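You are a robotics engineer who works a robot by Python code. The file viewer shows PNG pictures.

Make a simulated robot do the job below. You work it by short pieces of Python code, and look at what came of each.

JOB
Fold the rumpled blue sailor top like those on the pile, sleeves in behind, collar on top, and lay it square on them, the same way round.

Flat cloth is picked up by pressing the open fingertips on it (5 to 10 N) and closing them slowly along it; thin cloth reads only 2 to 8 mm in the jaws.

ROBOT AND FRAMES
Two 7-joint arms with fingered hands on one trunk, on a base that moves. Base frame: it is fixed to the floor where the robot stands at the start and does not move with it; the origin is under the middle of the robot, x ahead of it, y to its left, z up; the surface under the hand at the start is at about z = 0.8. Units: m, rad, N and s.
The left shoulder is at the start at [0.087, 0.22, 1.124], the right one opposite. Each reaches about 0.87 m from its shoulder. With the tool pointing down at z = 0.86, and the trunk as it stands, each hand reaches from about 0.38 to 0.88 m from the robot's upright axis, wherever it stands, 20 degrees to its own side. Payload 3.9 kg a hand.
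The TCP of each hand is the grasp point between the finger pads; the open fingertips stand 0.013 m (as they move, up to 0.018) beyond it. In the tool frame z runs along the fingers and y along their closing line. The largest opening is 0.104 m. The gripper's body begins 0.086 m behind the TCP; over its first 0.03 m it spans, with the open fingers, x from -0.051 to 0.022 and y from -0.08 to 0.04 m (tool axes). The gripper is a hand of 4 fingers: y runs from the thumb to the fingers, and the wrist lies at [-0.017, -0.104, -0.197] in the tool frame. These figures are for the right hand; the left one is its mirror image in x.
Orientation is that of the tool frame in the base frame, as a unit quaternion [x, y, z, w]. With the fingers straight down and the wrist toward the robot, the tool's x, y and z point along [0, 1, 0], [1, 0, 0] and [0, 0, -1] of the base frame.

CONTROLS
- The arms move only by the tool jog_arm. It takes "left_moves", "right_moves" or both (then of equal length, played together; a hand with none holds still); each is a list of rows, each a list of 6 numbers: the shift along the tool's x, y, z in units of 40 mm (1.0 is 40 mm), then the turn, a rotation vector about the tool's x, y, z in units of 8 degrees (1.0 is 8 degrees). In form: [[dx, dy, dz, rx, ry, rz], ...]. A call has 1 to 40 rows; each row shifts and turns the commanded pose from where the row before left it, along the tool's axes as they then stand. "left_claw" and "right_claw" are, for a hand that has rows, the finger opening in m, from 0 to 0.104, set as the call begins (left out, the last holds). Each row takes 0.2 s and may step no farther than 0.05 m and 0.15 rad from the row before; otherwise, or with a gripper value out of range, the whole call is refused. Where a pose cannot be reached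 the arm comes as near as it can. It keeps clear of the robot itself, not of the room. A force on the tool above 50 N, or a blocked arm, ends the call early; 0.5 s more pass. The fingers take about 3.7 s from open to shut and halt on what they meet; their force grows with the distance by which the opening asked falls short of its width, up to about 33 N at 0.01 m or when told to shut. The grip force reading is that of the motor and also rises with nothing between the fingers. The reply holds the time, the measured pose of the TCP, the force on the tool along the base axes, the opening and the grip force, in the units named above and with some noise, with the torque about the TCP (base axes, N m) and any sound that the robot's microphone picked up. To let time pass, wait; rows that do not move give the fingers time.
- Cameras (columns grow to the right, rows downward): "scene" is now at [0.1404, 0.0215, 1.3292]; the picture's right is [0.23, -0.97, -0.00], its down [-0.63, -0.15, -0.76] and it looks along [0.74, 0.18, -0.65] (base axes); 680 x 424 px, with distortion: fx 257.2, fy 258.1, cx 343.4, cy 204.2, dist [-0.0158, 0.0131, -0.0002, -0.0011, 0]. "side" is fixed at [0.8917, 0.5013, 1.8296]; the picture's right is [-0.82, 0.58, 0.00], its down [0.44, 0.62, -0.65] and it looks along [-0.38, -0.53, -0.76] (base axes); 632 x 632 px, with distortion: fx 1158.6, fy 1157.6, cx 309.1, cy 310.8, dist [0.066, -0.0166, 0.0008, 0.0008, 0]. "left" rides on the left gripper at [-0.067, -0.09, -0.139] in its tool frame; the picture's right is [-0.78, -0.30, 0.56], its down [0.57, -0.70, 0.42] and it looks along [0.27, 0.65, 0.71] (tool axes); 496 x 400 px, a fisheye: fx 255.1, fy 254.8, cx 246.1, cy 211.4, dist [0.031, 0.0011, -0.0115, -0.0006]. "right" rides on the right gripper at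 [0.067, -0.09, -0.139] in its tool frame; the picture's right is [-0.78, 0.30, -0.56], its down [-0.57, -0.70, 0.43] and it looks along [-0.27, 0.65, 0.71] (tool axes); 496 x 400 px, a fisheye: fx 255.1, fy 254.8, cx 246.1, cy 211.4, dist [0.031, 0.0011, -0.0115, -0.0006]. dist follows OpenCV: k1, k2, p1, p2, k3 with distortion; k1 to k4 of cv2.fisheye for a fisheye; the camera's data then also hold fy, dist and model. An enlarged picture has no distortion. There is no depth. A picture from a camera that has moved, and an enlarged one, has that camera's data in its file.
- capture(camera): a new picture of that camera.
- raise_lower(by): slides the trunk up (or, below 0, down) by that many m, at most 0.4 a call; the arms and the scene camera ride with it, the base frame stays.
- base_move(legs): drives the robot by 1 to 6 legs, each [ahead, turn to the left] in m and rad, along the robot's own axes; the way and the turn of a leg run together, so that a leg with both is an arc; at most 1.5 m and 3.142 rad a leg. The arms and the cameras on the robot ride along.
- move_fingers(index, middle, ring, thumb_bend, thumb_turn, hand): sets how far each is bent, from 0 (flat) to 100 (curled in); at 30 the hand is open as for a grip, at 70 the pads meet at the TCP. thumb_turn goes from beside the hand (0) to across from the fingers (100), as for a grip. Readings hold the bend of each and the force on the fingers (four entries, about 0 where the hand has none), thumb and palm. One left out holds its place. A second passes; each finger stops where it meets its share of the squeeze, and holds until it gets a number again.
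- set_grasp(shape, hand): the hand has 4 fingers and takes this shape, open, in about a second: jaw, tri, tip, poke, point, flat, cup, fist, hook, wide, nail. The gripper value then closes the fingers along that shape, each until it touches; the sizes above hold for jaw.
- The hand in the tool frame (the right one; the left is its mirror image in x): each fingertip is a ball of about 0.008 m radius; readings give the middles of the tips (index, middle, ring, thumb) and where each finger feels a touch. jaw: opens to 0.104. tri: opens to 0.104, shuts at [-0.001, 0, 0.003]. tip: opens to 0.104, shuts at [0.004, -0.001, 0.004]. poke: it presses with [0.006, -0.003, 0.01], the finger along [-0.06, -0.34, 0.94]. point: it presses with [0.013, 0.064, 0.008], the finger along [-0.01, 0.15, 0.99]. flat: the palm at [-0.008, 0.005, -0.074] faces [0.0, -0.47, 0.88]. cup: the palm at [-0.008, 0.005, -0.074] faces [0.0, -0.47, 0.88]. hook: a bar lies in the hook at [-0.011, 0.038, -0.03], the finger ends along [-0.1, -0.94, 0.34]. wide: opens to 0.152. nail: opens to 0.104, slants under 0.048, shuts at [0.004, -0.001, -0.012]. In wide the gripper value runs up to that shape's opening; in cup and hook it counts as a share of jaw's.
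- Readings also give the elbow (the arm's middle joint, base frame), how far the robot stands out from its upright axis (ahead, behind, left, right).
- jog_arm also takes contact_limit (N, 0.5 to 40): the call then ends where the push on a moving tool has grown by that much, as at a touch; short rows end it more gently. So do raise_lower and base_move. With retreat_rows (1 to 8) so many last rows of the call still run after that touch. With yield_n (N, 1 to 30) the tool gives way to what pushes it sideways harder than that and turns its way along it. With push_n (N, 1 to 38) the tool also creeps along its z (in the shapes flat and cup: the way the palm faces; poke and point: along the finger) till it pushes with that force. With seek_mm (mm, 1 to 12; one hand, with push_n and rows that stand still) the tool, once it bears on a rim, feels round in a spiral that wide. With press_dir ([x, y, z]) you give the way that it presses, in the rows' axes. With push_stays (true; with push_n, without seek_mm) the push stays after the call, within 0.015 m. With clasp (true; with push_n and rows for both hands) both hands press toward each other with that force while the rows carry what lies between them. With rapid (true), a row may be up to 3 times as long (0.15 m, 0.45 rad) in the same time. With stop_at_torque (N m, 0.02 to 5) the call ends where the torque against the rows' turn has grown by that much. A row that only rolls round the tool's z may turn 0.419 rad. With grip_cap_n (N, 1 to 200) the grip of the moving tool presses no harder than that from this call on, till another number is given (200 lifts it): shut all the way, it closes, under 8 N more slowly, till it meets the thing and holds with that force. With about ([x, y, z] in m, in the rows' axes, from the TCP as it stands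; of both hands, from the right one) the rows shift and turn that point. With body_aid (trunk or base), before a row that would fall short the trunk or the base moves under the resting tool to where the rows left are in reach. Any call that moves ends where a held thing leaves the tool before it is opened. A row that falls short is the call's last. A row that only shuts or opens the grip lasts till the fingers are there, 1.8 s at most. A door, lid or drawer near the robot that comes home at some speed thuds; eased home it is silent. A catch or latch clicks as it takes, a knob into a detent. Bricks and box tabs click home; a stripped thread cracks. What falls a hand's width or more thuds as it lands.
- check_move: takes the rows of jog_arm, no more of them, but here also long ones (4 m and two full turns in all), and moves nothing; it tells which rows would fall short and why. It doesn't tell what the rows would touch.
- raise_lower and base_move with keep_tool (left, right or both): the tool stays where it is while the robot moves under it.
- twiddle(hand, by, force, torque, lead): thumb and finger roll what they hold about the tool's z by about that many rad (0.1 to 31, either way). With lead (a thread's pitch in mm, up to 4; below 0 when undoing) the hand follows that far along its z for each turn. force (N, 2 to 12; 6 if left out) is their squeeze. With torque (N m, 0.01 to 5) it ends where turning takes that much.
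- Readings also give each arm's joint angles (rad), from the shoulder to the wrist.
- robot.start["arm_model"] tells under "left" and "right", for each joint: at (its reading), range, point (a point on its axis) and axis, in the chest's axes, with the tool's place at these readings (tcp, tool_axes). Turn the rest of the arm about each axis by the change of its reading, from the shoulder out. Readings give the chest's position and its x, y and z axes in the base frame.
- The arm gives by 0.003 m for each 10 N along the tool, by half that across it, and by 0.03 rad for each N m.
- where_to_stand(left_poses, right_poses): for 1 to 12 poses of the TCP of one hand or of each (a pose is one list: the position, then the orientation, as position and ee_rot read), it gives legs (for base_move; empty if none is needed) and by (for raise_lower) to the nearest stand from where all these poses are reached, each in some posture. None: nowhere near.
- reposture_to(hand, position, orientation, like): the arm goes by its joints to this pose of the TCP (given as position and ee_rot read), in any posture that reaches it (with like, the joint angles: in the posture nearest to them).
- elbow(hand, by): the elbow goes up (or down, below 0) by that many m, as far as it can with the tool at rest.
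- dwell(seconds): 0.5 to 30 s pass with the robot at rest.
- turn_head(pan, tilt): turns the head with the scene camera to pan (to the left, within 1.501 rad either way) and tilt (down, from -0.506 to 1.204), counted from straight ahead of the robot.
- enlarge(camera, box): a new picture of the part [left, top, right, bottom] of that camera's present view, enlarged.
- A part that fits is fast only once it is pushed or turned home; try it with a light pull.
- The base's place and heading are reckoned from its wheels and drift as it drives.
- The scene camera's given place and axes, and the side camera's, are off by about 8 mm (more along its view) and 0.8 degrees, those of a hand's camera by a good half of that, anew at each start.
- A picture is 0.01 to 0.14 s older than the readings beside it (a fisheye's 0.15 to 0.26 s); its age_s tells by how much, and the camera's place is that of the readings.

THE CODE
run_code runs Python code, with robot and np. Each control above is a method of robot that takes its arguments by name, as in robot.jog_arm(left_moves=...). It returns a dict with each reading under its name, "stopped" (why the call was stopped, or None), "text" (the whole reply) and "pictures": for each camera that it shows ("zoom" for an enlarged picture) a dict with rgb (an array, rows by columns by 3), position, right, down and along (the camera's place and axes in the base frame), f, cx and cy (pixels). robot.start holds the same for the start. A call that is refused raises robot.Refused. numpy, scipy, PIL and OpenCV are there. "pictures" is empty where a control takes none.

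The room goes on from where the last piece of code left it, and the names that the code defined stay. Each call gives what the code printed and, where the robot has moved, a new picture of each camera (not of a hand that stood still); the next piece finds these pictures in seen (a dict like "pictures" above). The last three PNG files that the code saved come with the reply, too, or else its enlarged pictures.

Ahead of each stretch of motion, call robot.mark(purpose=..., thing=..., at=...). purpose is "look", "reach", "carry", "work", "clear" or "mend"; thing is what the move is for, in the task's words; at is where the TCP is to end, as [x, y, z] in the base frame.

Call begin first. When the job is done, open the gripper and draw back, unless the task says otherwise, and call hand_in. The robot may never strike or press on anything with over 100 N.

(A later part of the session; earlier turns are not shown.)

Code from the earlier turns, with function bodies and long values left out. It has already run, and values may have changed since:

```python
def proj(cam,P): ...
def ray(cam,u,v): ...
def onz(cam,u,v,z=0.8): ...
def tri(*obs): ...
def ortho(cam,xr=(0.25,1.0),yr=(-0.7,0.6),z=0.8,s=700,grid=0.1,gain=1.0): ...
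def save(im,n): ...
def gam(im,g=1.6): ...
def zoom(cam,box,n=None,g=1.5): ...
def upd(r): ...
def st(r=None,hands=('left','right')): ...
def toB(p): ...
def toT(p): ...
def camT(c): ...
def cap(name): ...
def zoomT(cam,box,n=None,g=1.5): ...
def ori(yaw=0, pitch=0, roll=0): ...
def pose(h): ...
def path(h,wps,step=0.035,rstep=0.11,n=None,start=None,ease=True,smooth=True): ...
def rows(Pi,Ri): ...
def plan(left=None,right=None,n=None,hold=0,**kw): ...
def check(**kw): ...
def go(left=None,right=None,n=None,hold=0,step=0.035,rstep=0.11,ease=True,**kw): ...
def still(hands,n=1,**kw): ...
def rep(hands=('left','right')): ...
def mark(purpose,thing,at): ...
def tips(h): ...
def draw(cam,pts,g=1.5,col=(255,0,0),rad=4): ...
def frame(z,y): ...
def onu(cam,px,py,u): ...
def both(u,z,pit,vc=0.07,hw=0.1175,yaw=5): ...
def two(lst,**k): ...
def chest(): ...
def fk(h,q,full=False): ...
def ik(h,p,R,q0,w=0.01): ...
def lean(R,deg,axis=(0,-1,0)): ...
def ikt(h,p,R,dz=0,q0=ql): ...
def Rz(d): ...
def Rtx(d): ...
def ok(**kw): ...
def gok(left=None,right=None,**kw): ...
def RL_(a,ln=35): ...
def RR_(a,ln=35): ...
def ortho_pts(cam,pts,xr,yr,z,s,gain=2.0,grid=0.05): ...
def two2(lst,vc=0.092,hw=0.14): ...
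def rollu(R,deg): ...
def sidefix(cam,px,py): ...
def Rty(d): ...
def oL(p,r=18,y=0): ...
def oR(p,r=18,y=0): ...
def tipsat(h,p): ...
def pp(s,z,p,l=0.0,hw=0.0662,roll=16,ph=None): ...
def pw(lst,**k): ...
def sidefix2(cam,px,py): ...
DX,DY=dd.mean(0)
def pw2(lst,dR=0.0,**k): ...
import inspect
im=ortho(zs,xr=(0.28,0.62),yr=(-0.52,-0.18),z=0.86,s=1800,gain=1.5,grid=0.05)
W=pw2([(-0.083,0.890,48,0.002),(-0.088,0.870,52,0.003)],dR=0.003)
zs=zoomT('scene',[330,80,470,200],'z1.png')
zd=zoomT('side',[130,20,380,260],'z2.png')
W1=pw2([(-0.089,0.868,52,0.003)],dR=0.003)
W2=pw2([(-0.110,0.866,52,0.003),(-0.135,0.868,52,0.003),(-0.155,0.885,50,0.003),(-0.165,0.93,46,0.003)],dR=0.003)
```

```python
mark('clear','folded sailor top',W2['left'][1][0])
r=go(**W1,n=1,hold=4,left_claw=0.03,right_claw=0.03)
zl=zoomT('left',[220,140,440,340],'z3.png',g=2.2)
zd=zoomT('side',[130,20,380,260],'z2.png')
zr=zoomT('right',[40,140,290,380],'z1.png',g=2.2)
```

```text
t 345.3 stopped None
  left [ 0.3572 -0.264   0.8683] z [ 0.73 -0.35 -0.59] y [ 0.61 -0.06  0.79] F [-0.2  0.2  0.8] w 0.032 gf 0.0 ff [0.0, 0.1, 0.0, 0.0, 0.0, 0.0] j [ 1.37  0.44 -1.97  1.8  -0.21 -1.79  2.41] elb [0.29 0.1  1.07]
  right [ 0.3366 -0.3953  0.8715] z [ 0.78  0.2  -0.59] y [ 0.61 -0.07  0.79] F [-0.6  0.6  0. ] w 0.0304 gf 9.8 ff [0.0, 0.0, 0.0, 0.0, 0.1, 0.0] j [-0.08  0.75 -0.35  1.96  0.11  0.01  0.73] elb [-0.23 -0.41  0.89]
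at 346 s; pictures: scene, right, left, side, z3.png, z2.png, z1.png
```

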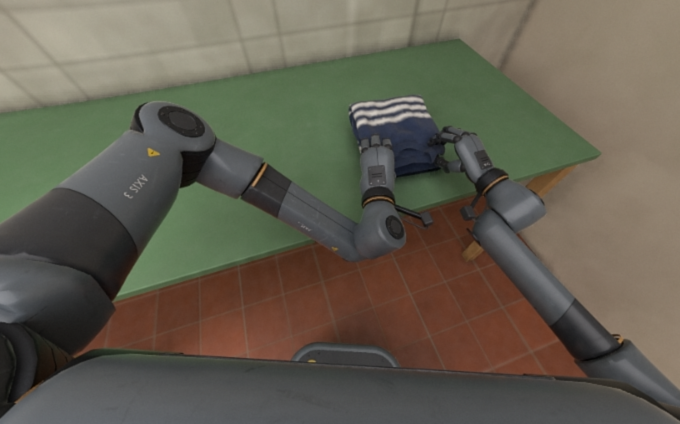

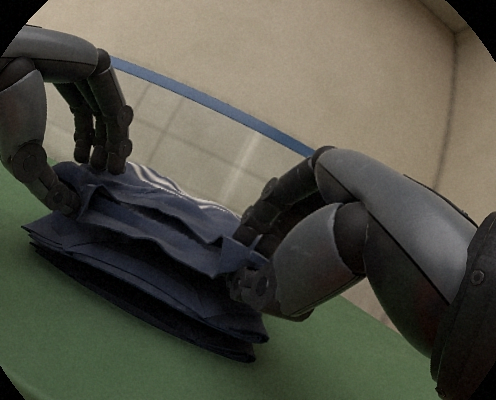

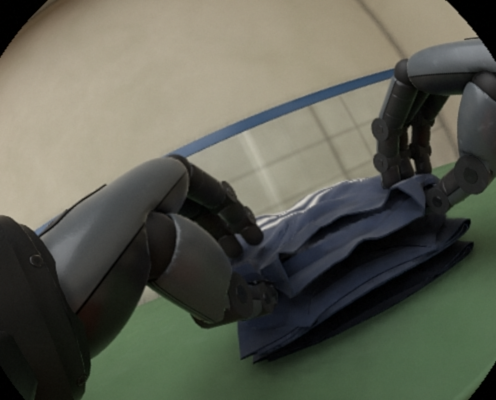

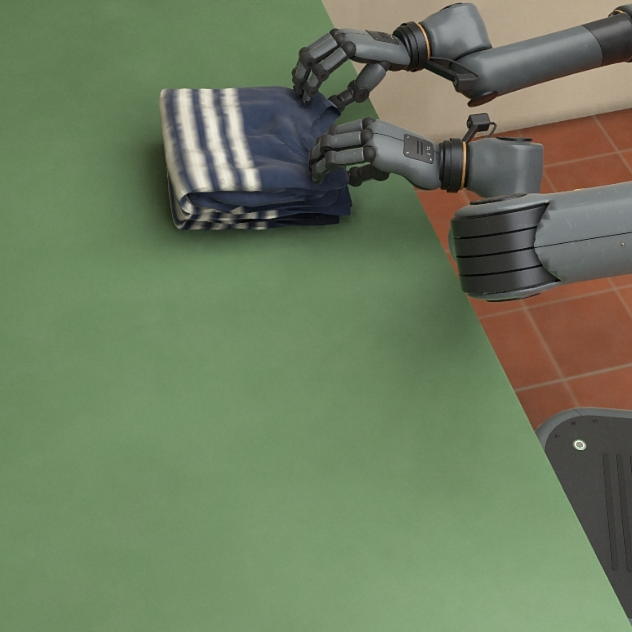

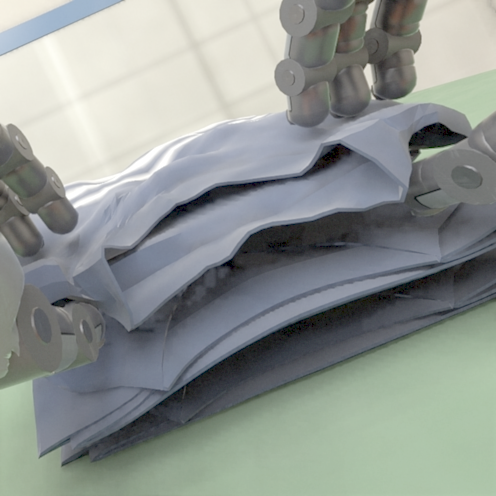

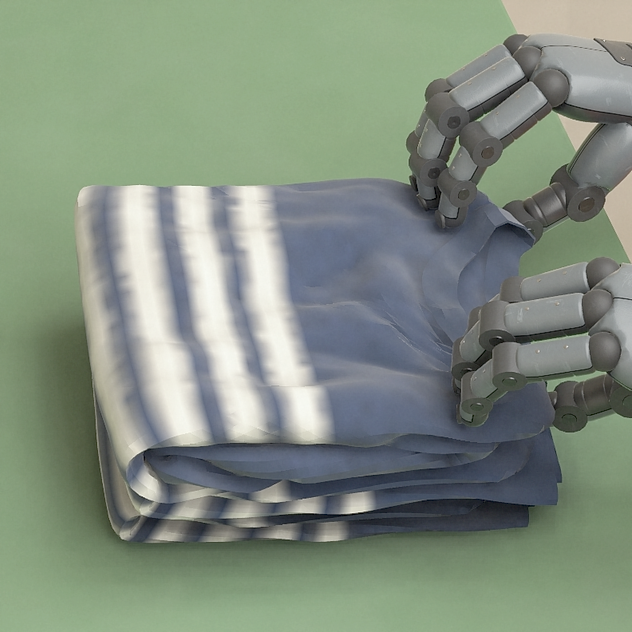

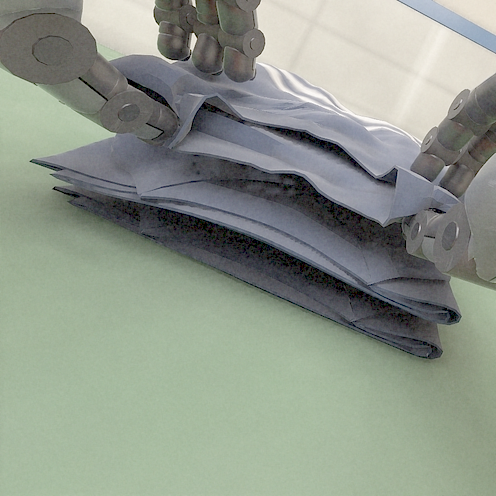

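```python
W2=pw2([(-0.110,0.866,52,0.003),(-0.135,0.868,52,0.003),(-0.155,0.885,50,0.003),(-0.165,0.93,46,0.003)],dR=0.003)
mark('clear','folded sailor top',W2['left'][-1][0])
r=gok(**W2,step=0.012)
zs=zoomT('scene',[330,80,470,200],'z1.png')
zd=zoomT('side',[130,20,380,260],'z2.png')
zl=zoomT('left',[220,170,440,390],'z3.png',g=2.2)
```

```text
t 349.2 stopped None
  left [ 0.2802 -0.2562  0.9295] z [ 0.66 -0.35 -0.66] y [ 0.69 -0.07  0.72] F [-0.1  0.3 -0.3] w 0.0286 gf 0.2 ff [0.1, 0.0, 0.1, 0.0, 0.0, 0.1] j [ 1.4   0.44 -1.82  2.09 -0.11 -1.98  2.27] elb [0.3  0.09 1.08]
  right [ 0.2618 -0.387   0.9324] z [ 0.72  0.2  -0.67] y [ 0.69 -0.07  0.72] F [-0.7  0.6 -0.3] w 0.0278 gf 0.0 ff [0.0, 0.1, 0.1, 0.0, 0.0, 0.0] j [-0.33  1.02 -0.15  2.32  0.18 -0.15  0.88] elb [-0.3  -0.44  0.96]
at 349 s; pictures: scene, right, left, side, z1.png, z2.png, z3.png
```

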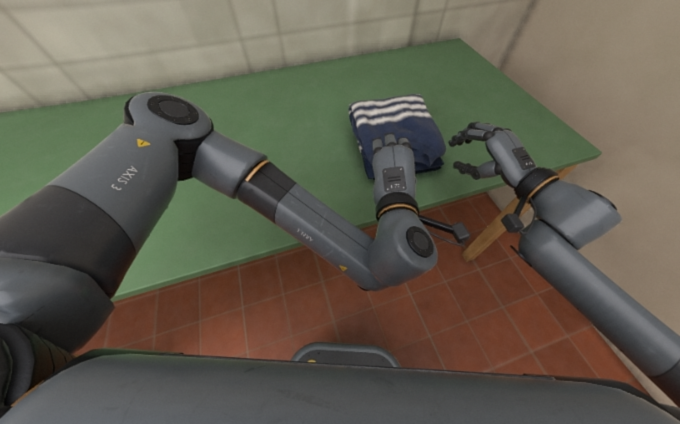

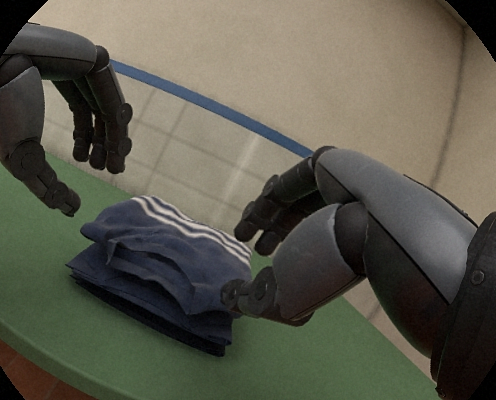

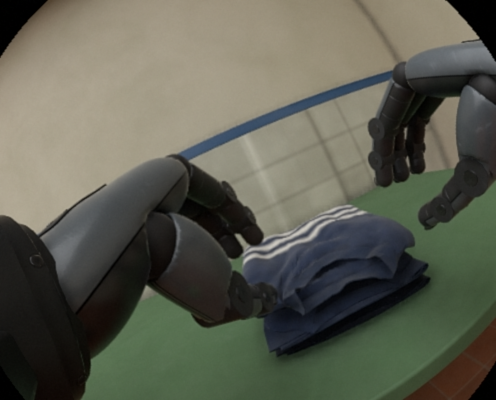

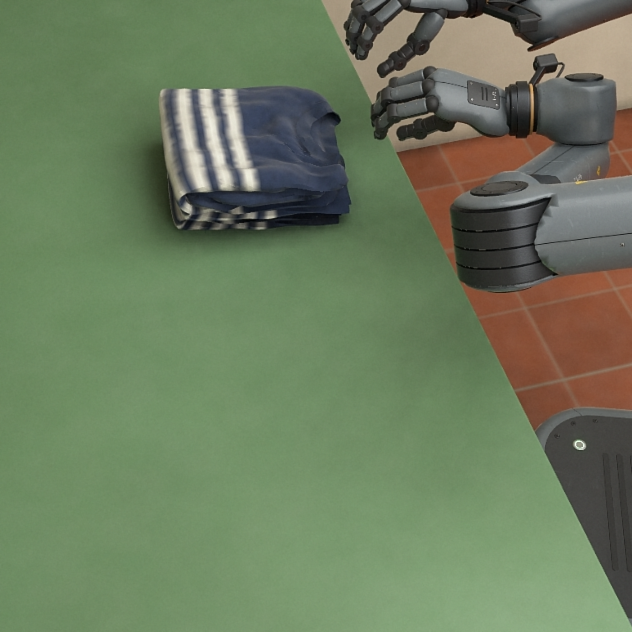

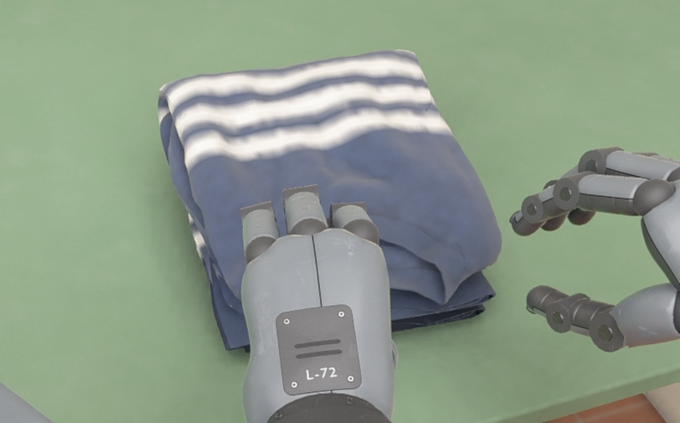

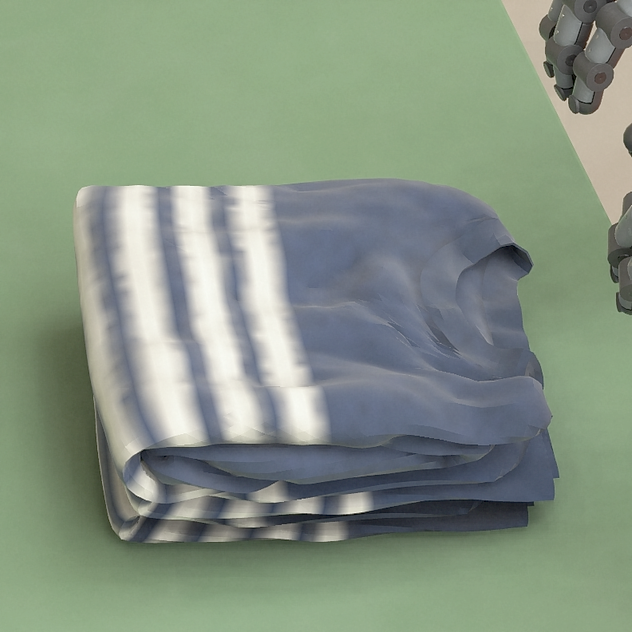

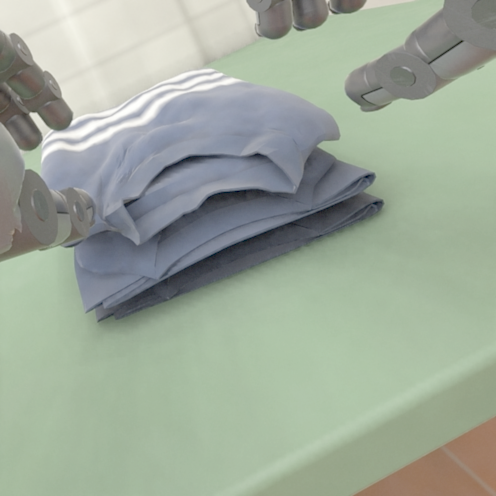

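```python
zd=zoomT('side',[150,70,365,250],'z2.png',g=1.7)
zr=zoomT('right',[50,180,270,370],'z1.png',g=2.2)
zs=zoomT('scene',[340,85,460,190],'z3.png',g=1.7)
```

```text
at 349 s; pictures: z2.png, z1.png, z3.png
```

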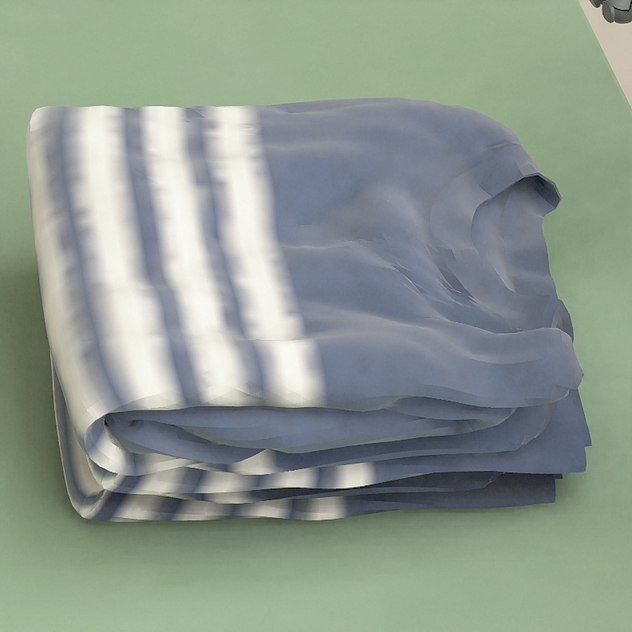

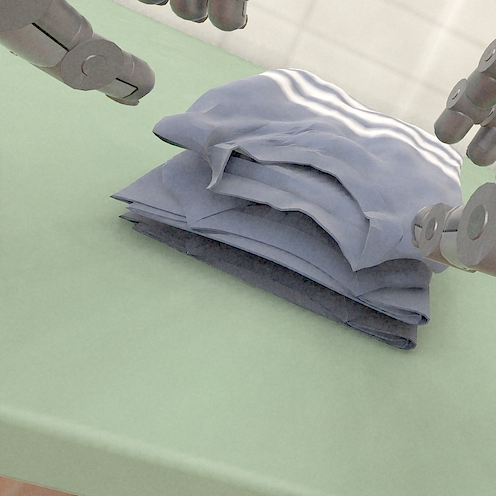

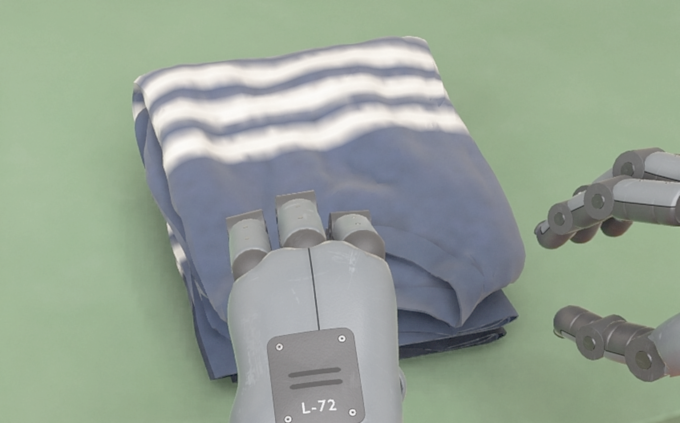

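```python
S=lambda *b: sidefix2(zd,*b)
for nm,obs in (('far right',[(zs,420,38),S(34,110)]),('far left',[(zs,140,78),S(88,410)]),
  ('right neck pt',[(zs,462,327),S(560,203),(zr,354,270)]),('left shoulder',[S(583,372),(zr,153,130)]),
  ('pile2 near left',[S(585,470),(zr,111,196)]),('pile2 near right',[(zs,517,317),(zr,430,320)]),('right shoulder',[(zs,520,275),(zr,443,270)]),
  ('stripe end left',[(zs,168,180),S(326,405)]),('stripe end right',[(zs,470,133),S(256,107)])):
    p,e=tri(*obs);print(nm,p.round(4),np.round(e,4))
save(ortho(zs,xr=(0.28,0.62),yr=(-0.52,-0.18),z=0.865,s=1800,gain=1.2,grid=0.05),'o1.png')
```

```text
far right [ 0.5344 -0.459   0.8743] [0.0007 0.0007]
far left [ 0.5475 -0.2547  0.8785] [0.0014 0.0014]
right neck pt [ 0.3104 -0.373   0.8433] [0.0039 0.0022 0.0028]
left shoulder [ 0.3401 -0.2345  0.8658] [0.0021 0.0021]
pile2 near left [ 0.341  -0.2266  0.8181] [0.0009 0.0009]
pile2 near right [ 0.3156 -0.425   0.8282] [0.0022 0.0022]
right shoulder [ 0.3245 -0.4215  0.8563] [0.0017 0.0017]
stripe end left [ 0.4514 -0.2392  0.8729] [0.0016 0.0016]
stripe end right [ 0.4362 -0.4442  0.8688] [0.0015 0.0015]
at 349 s; pictures: o1.png
```

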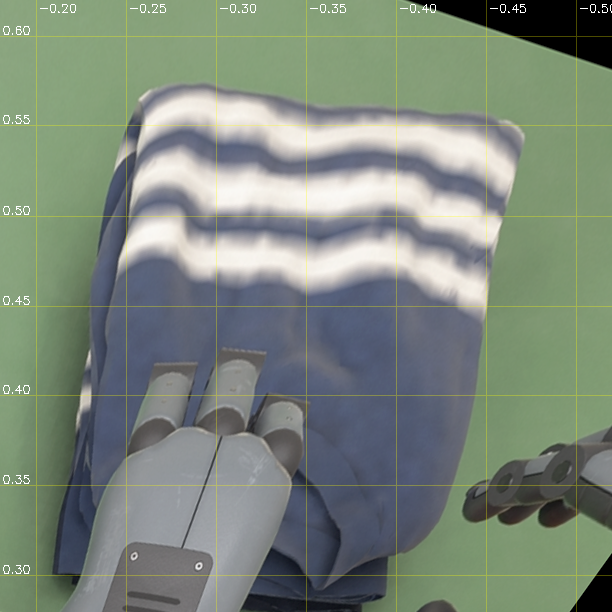

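```python
za=zoomT('side',[165,160,275,245],'z1.png',g=1.9)
zb=zoomT('side',[255,140,365,240],'z2.png',g=2.0)
zc=zoomT('side',[255,75,365,185],'z3.png',g=2.0)
```

```text
at 349 s; pictures: z1.png, z2.png, z3.png
```

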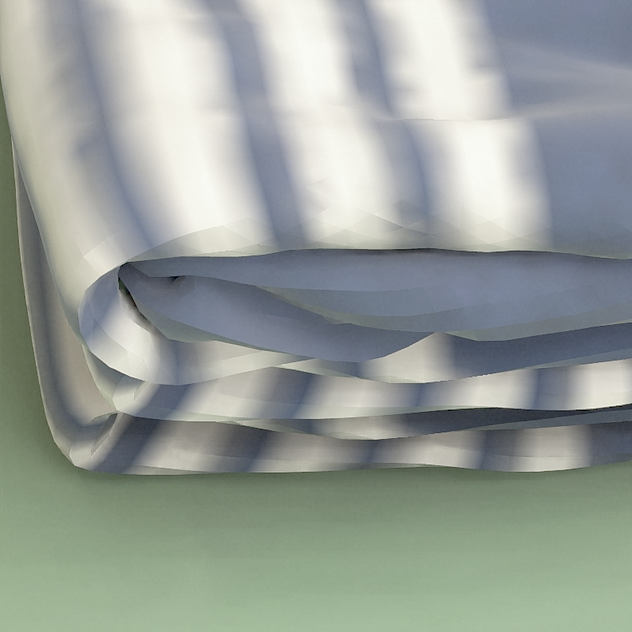

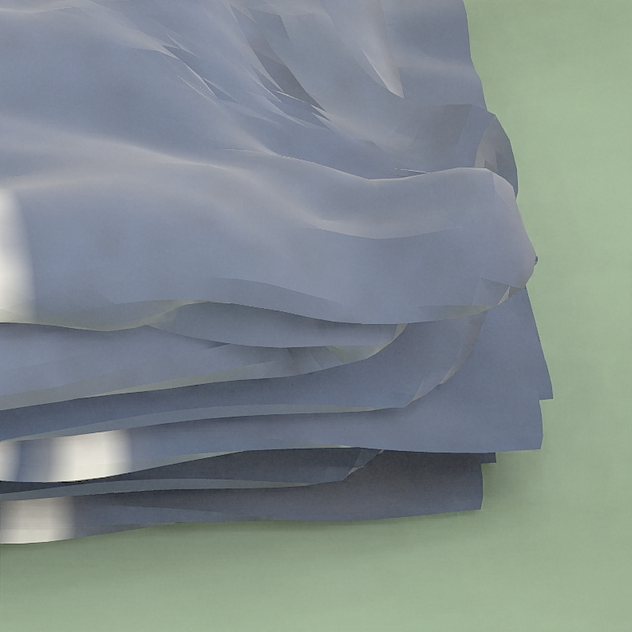

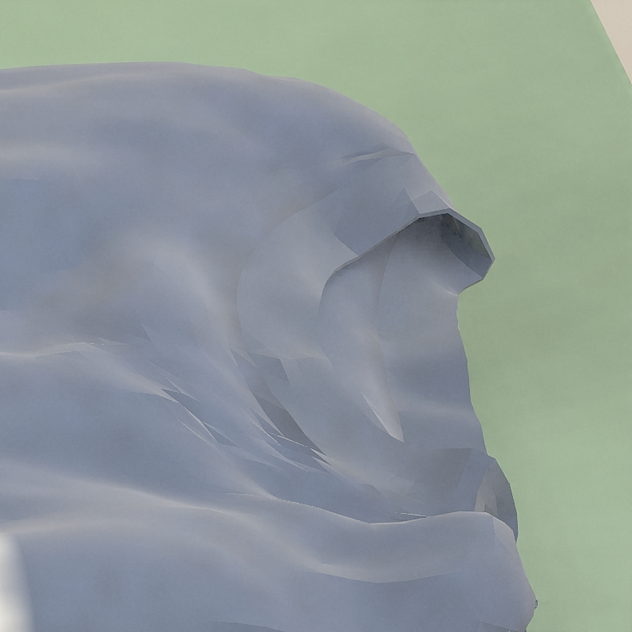

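```python
from scipy.ndimage import gaussian_filter as gf
zs=zoomT('scene',[340,85,460,190],None,g=1.0);zd=zoomT('side',[150,70,365,250],None,g=1.0)
zd2=dict(zd);k=zd['f']/1158.6;zd2['cx']=zd['cx']+DX*k;zd2['cy']=zd['cy']+DY*k
xr=(0.42,0.58);yr=(-0.48,-0.22);s=1000
Z=np.arange(0.84,0.905,0.002);C=[]
def nrm(im):
    g=im.astype(float).mean(2);g=g-gf(g,10);return g/np.sqrt(gf(g*g,10)+4)
for z in Z:
    a=nrm(ortho(zs,xr=xr,yr=yr,z=z,s=s,grid=0));b=nrm(ortho(zd2,xr=xr,yr=yr,z=z,s=s,grid=0))
    C.append(gf(a*b,7))
C=np.array(C);Hm=Z[C.argmax(0)]
for u in (0.53,0.51,0.49,0.47,0.455):
    print(u,[round(float(Hm[int((xr[1]-u)*s),int((yr[1]-v)*s)]),3) for v in np.arange(-0.26,-0.45,-0.025)])
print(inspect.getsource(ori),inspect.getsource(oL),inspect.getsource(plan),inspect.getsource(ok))
```

```text
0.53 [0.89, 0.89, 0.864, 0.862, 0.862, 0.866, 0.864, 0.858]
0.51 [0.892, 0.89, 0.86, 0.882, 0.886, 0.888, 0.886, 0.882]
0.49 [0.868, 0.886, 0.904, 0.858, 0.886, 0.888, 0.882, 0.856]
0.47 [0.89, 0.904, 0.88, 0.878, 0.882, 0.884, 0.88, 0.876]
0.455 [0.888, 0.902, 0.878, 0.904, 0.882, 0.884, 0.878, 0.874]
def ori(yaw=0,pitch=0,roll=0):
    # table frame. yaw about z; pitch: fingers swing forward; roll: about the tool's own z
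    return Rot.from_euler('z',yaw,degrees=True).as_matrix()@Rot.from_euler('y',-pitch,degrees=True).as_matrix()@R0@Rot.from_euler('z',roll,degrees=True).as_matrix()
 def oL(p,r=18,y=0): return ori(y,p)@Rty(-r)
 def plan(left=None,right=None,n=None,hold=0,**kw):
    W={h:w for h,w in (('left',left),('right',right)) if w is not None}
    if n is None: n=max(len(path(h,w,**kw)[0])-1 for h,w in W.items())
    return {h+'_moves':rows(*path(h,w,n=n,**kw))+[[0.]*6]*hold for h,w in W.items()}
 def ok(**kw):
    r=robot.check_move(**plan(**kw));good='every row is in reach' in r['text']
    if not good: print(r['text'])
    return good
at 349 s; pictures: 492_zoom.png, 493_zoom.png
```

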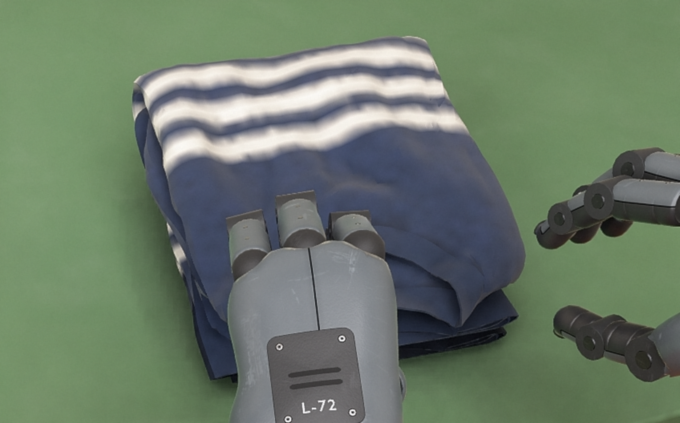

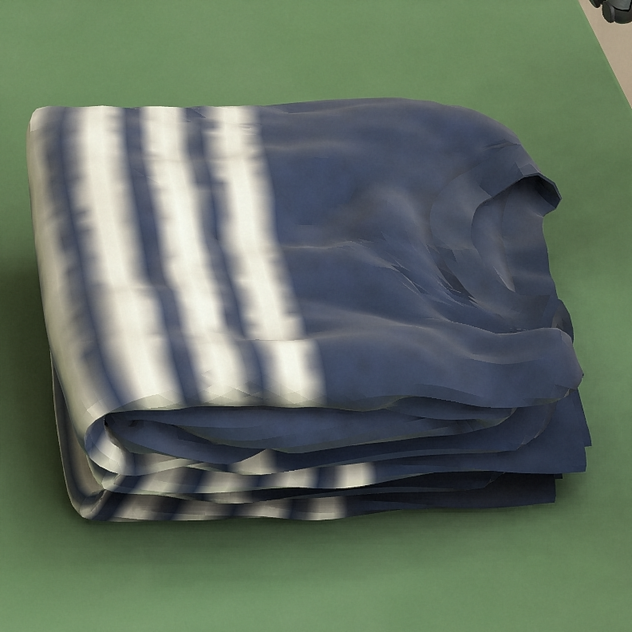

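```python
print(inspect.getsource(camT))
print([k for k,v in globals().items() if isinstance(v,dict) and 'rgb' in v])
P=robot.start['pictures'];a0=camT(P['scene']);b0=camT(P['side'])
ims=[]
for z in (0.83,0.85):
    ims.append(np.hstack([ortho(c,xr=(0.28,0.62),yr=(-0.55,-0.15),z=z,s=1000,gain=1.5,grid=0.05) for c in (a0,b0)]))
save(np.vstack(ims),'o1.png')
```

```text
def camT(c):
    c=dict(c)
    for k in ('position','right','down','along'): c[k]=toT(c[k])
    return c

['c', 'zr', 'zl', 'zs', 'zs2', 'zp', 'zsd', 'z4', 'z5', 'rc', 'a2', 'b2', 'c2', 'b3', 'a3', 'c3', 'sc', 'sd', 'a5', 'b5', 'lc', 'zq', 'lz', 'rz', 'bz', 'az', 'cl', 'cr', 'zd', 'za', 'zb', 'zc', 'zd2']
at 349 s; pictures: o1.png
```

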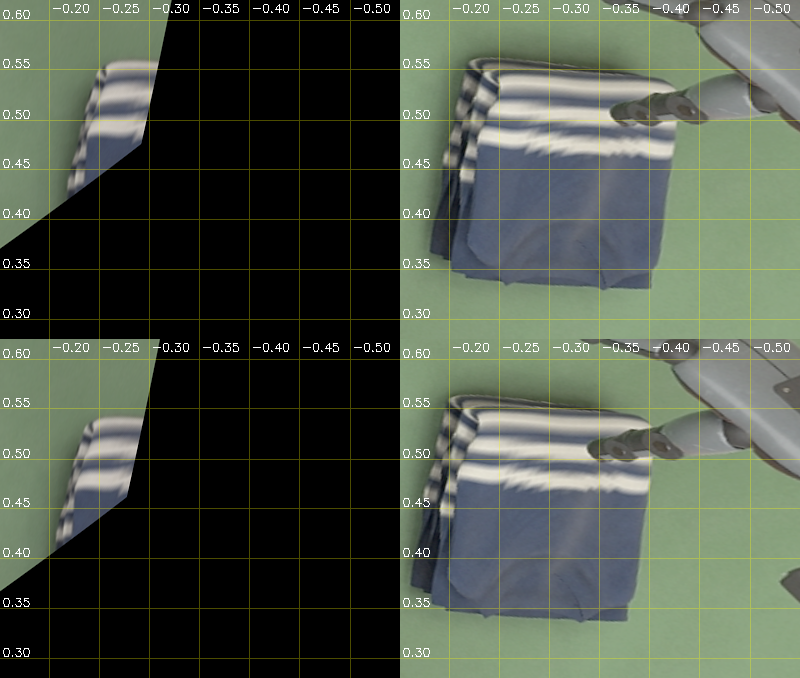

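```python
pl,Rl=pose('left');pr,Rr=pose('right')
WL=[(np.array([0.27,-0.13,1.03]),Rz(-6)@oL(42,16))];WR=[(np.array([0.25,-0.47,1.03]),Rz(-12)@oR(46,16))]
if ok(left=WL,right=WR,step=0.02):
    mark('clear','folded sailor top',WL[-1][0])
    r=go(left=WL,right=WR,step=0.02,hold=4,left_claw=0.104,right_claw=0.104)
    zs=zoomT('scene',[340,85,460,190],'z1.png',g=1.7)
    zd=zoomT('side',[150,70,365,250],'z2.png',g=1.7)
    save(ortho(zs,xr=(0.28,0.62),yr=(-0.52,-0.18),z=0.865,s=1800,gain=1.0,grid=0.05),'o1.png')
```

```text
t 352.2 stopped None
  left [ 0.2704 -0.1291  1.0297] z [ 0.61 -0.34 -0.71] y [ 0.74 -0.07  0.67] F [-0.1  0.2 -0.1] w 0.103 gf 0.0 ff [0.1, 0.0, 0.0, 0.0, 0.0, 0.0] j [ 0.51  0.48 -1.11  2.51 -0.72 -1.82  1.27] elb [0.19 0.21 0.89]
  right [ 0.25   -0.4696  1.0303] z [ 0.73  0.13 -0.67] y [ 0.68 -0.14  0.72] F [-0.7  0.7 -0.5] w 0.1009 gf 0.1 ff [0.0, 0.0, 0.1, 0.0, 0.0, 0.0] j [-0.47  1.29  0.25  2.31  0.41 -0.15  1.06] elb [-0.31 -0.47  1.05]
at 352 s; pictures: scene, right, left, side, z1.png, z2.png, o1.png
```

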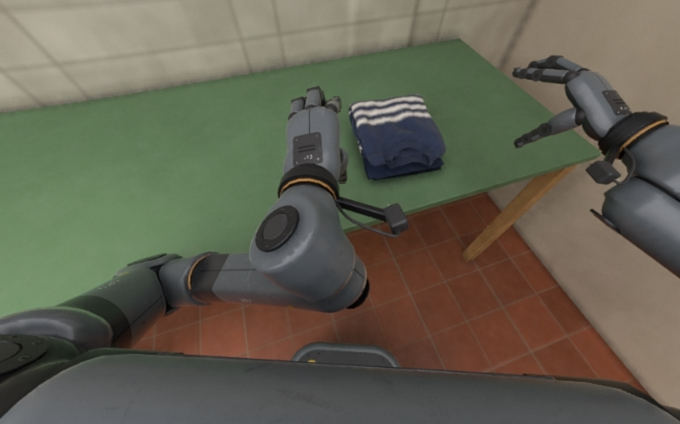

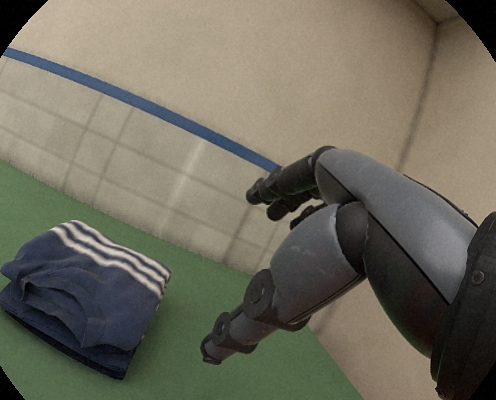

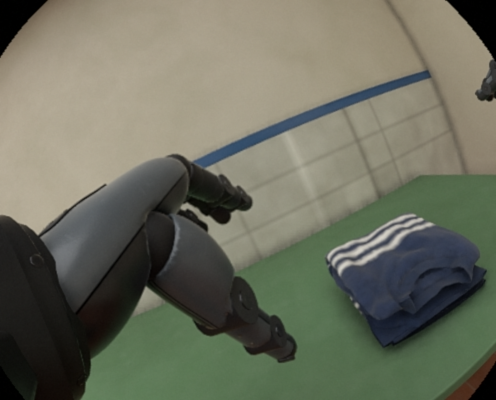

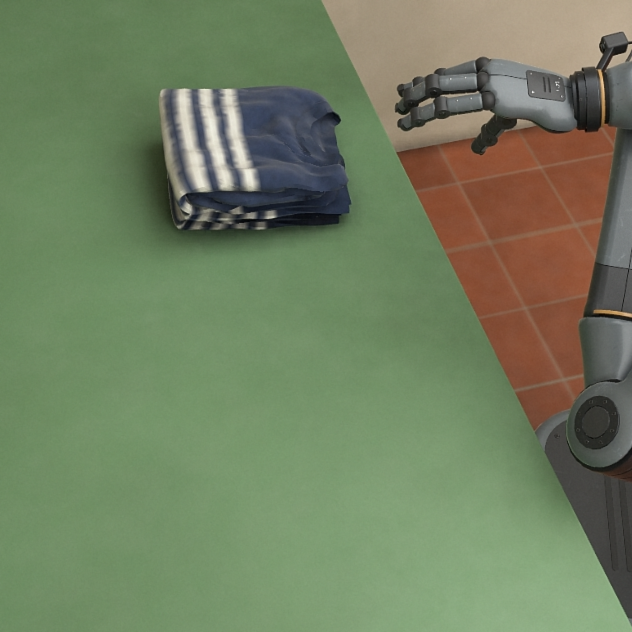

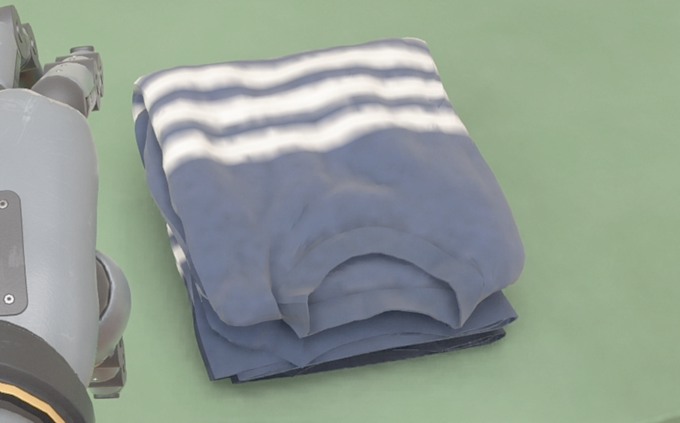

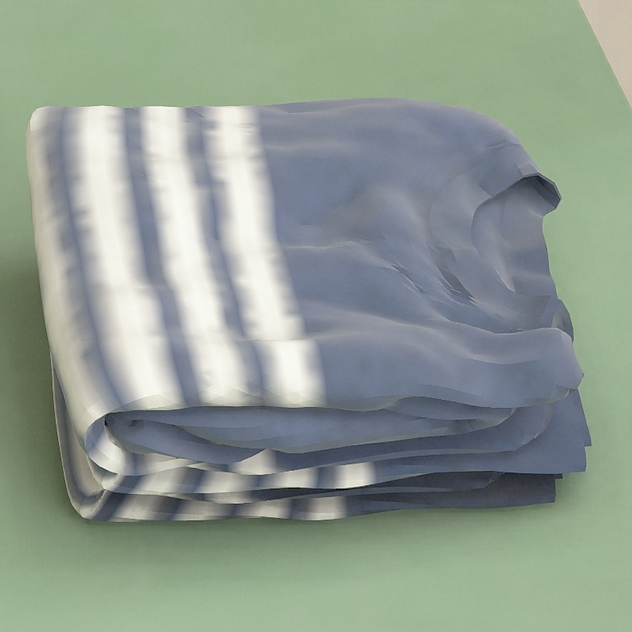

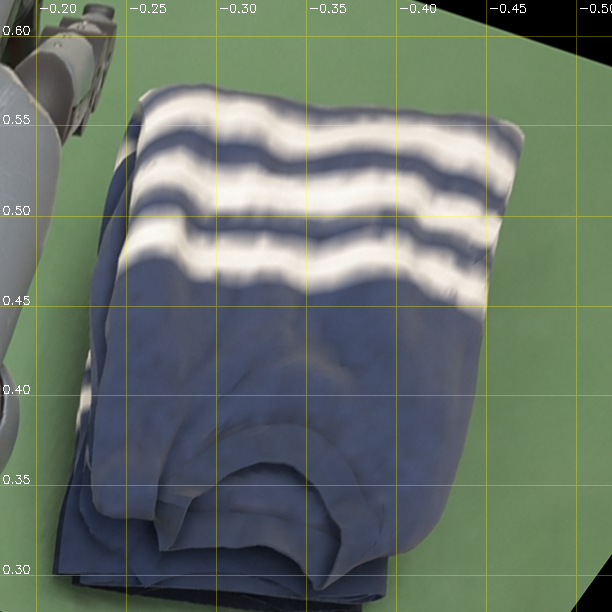

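Request:
hand_in()

```text
Handed in.
```

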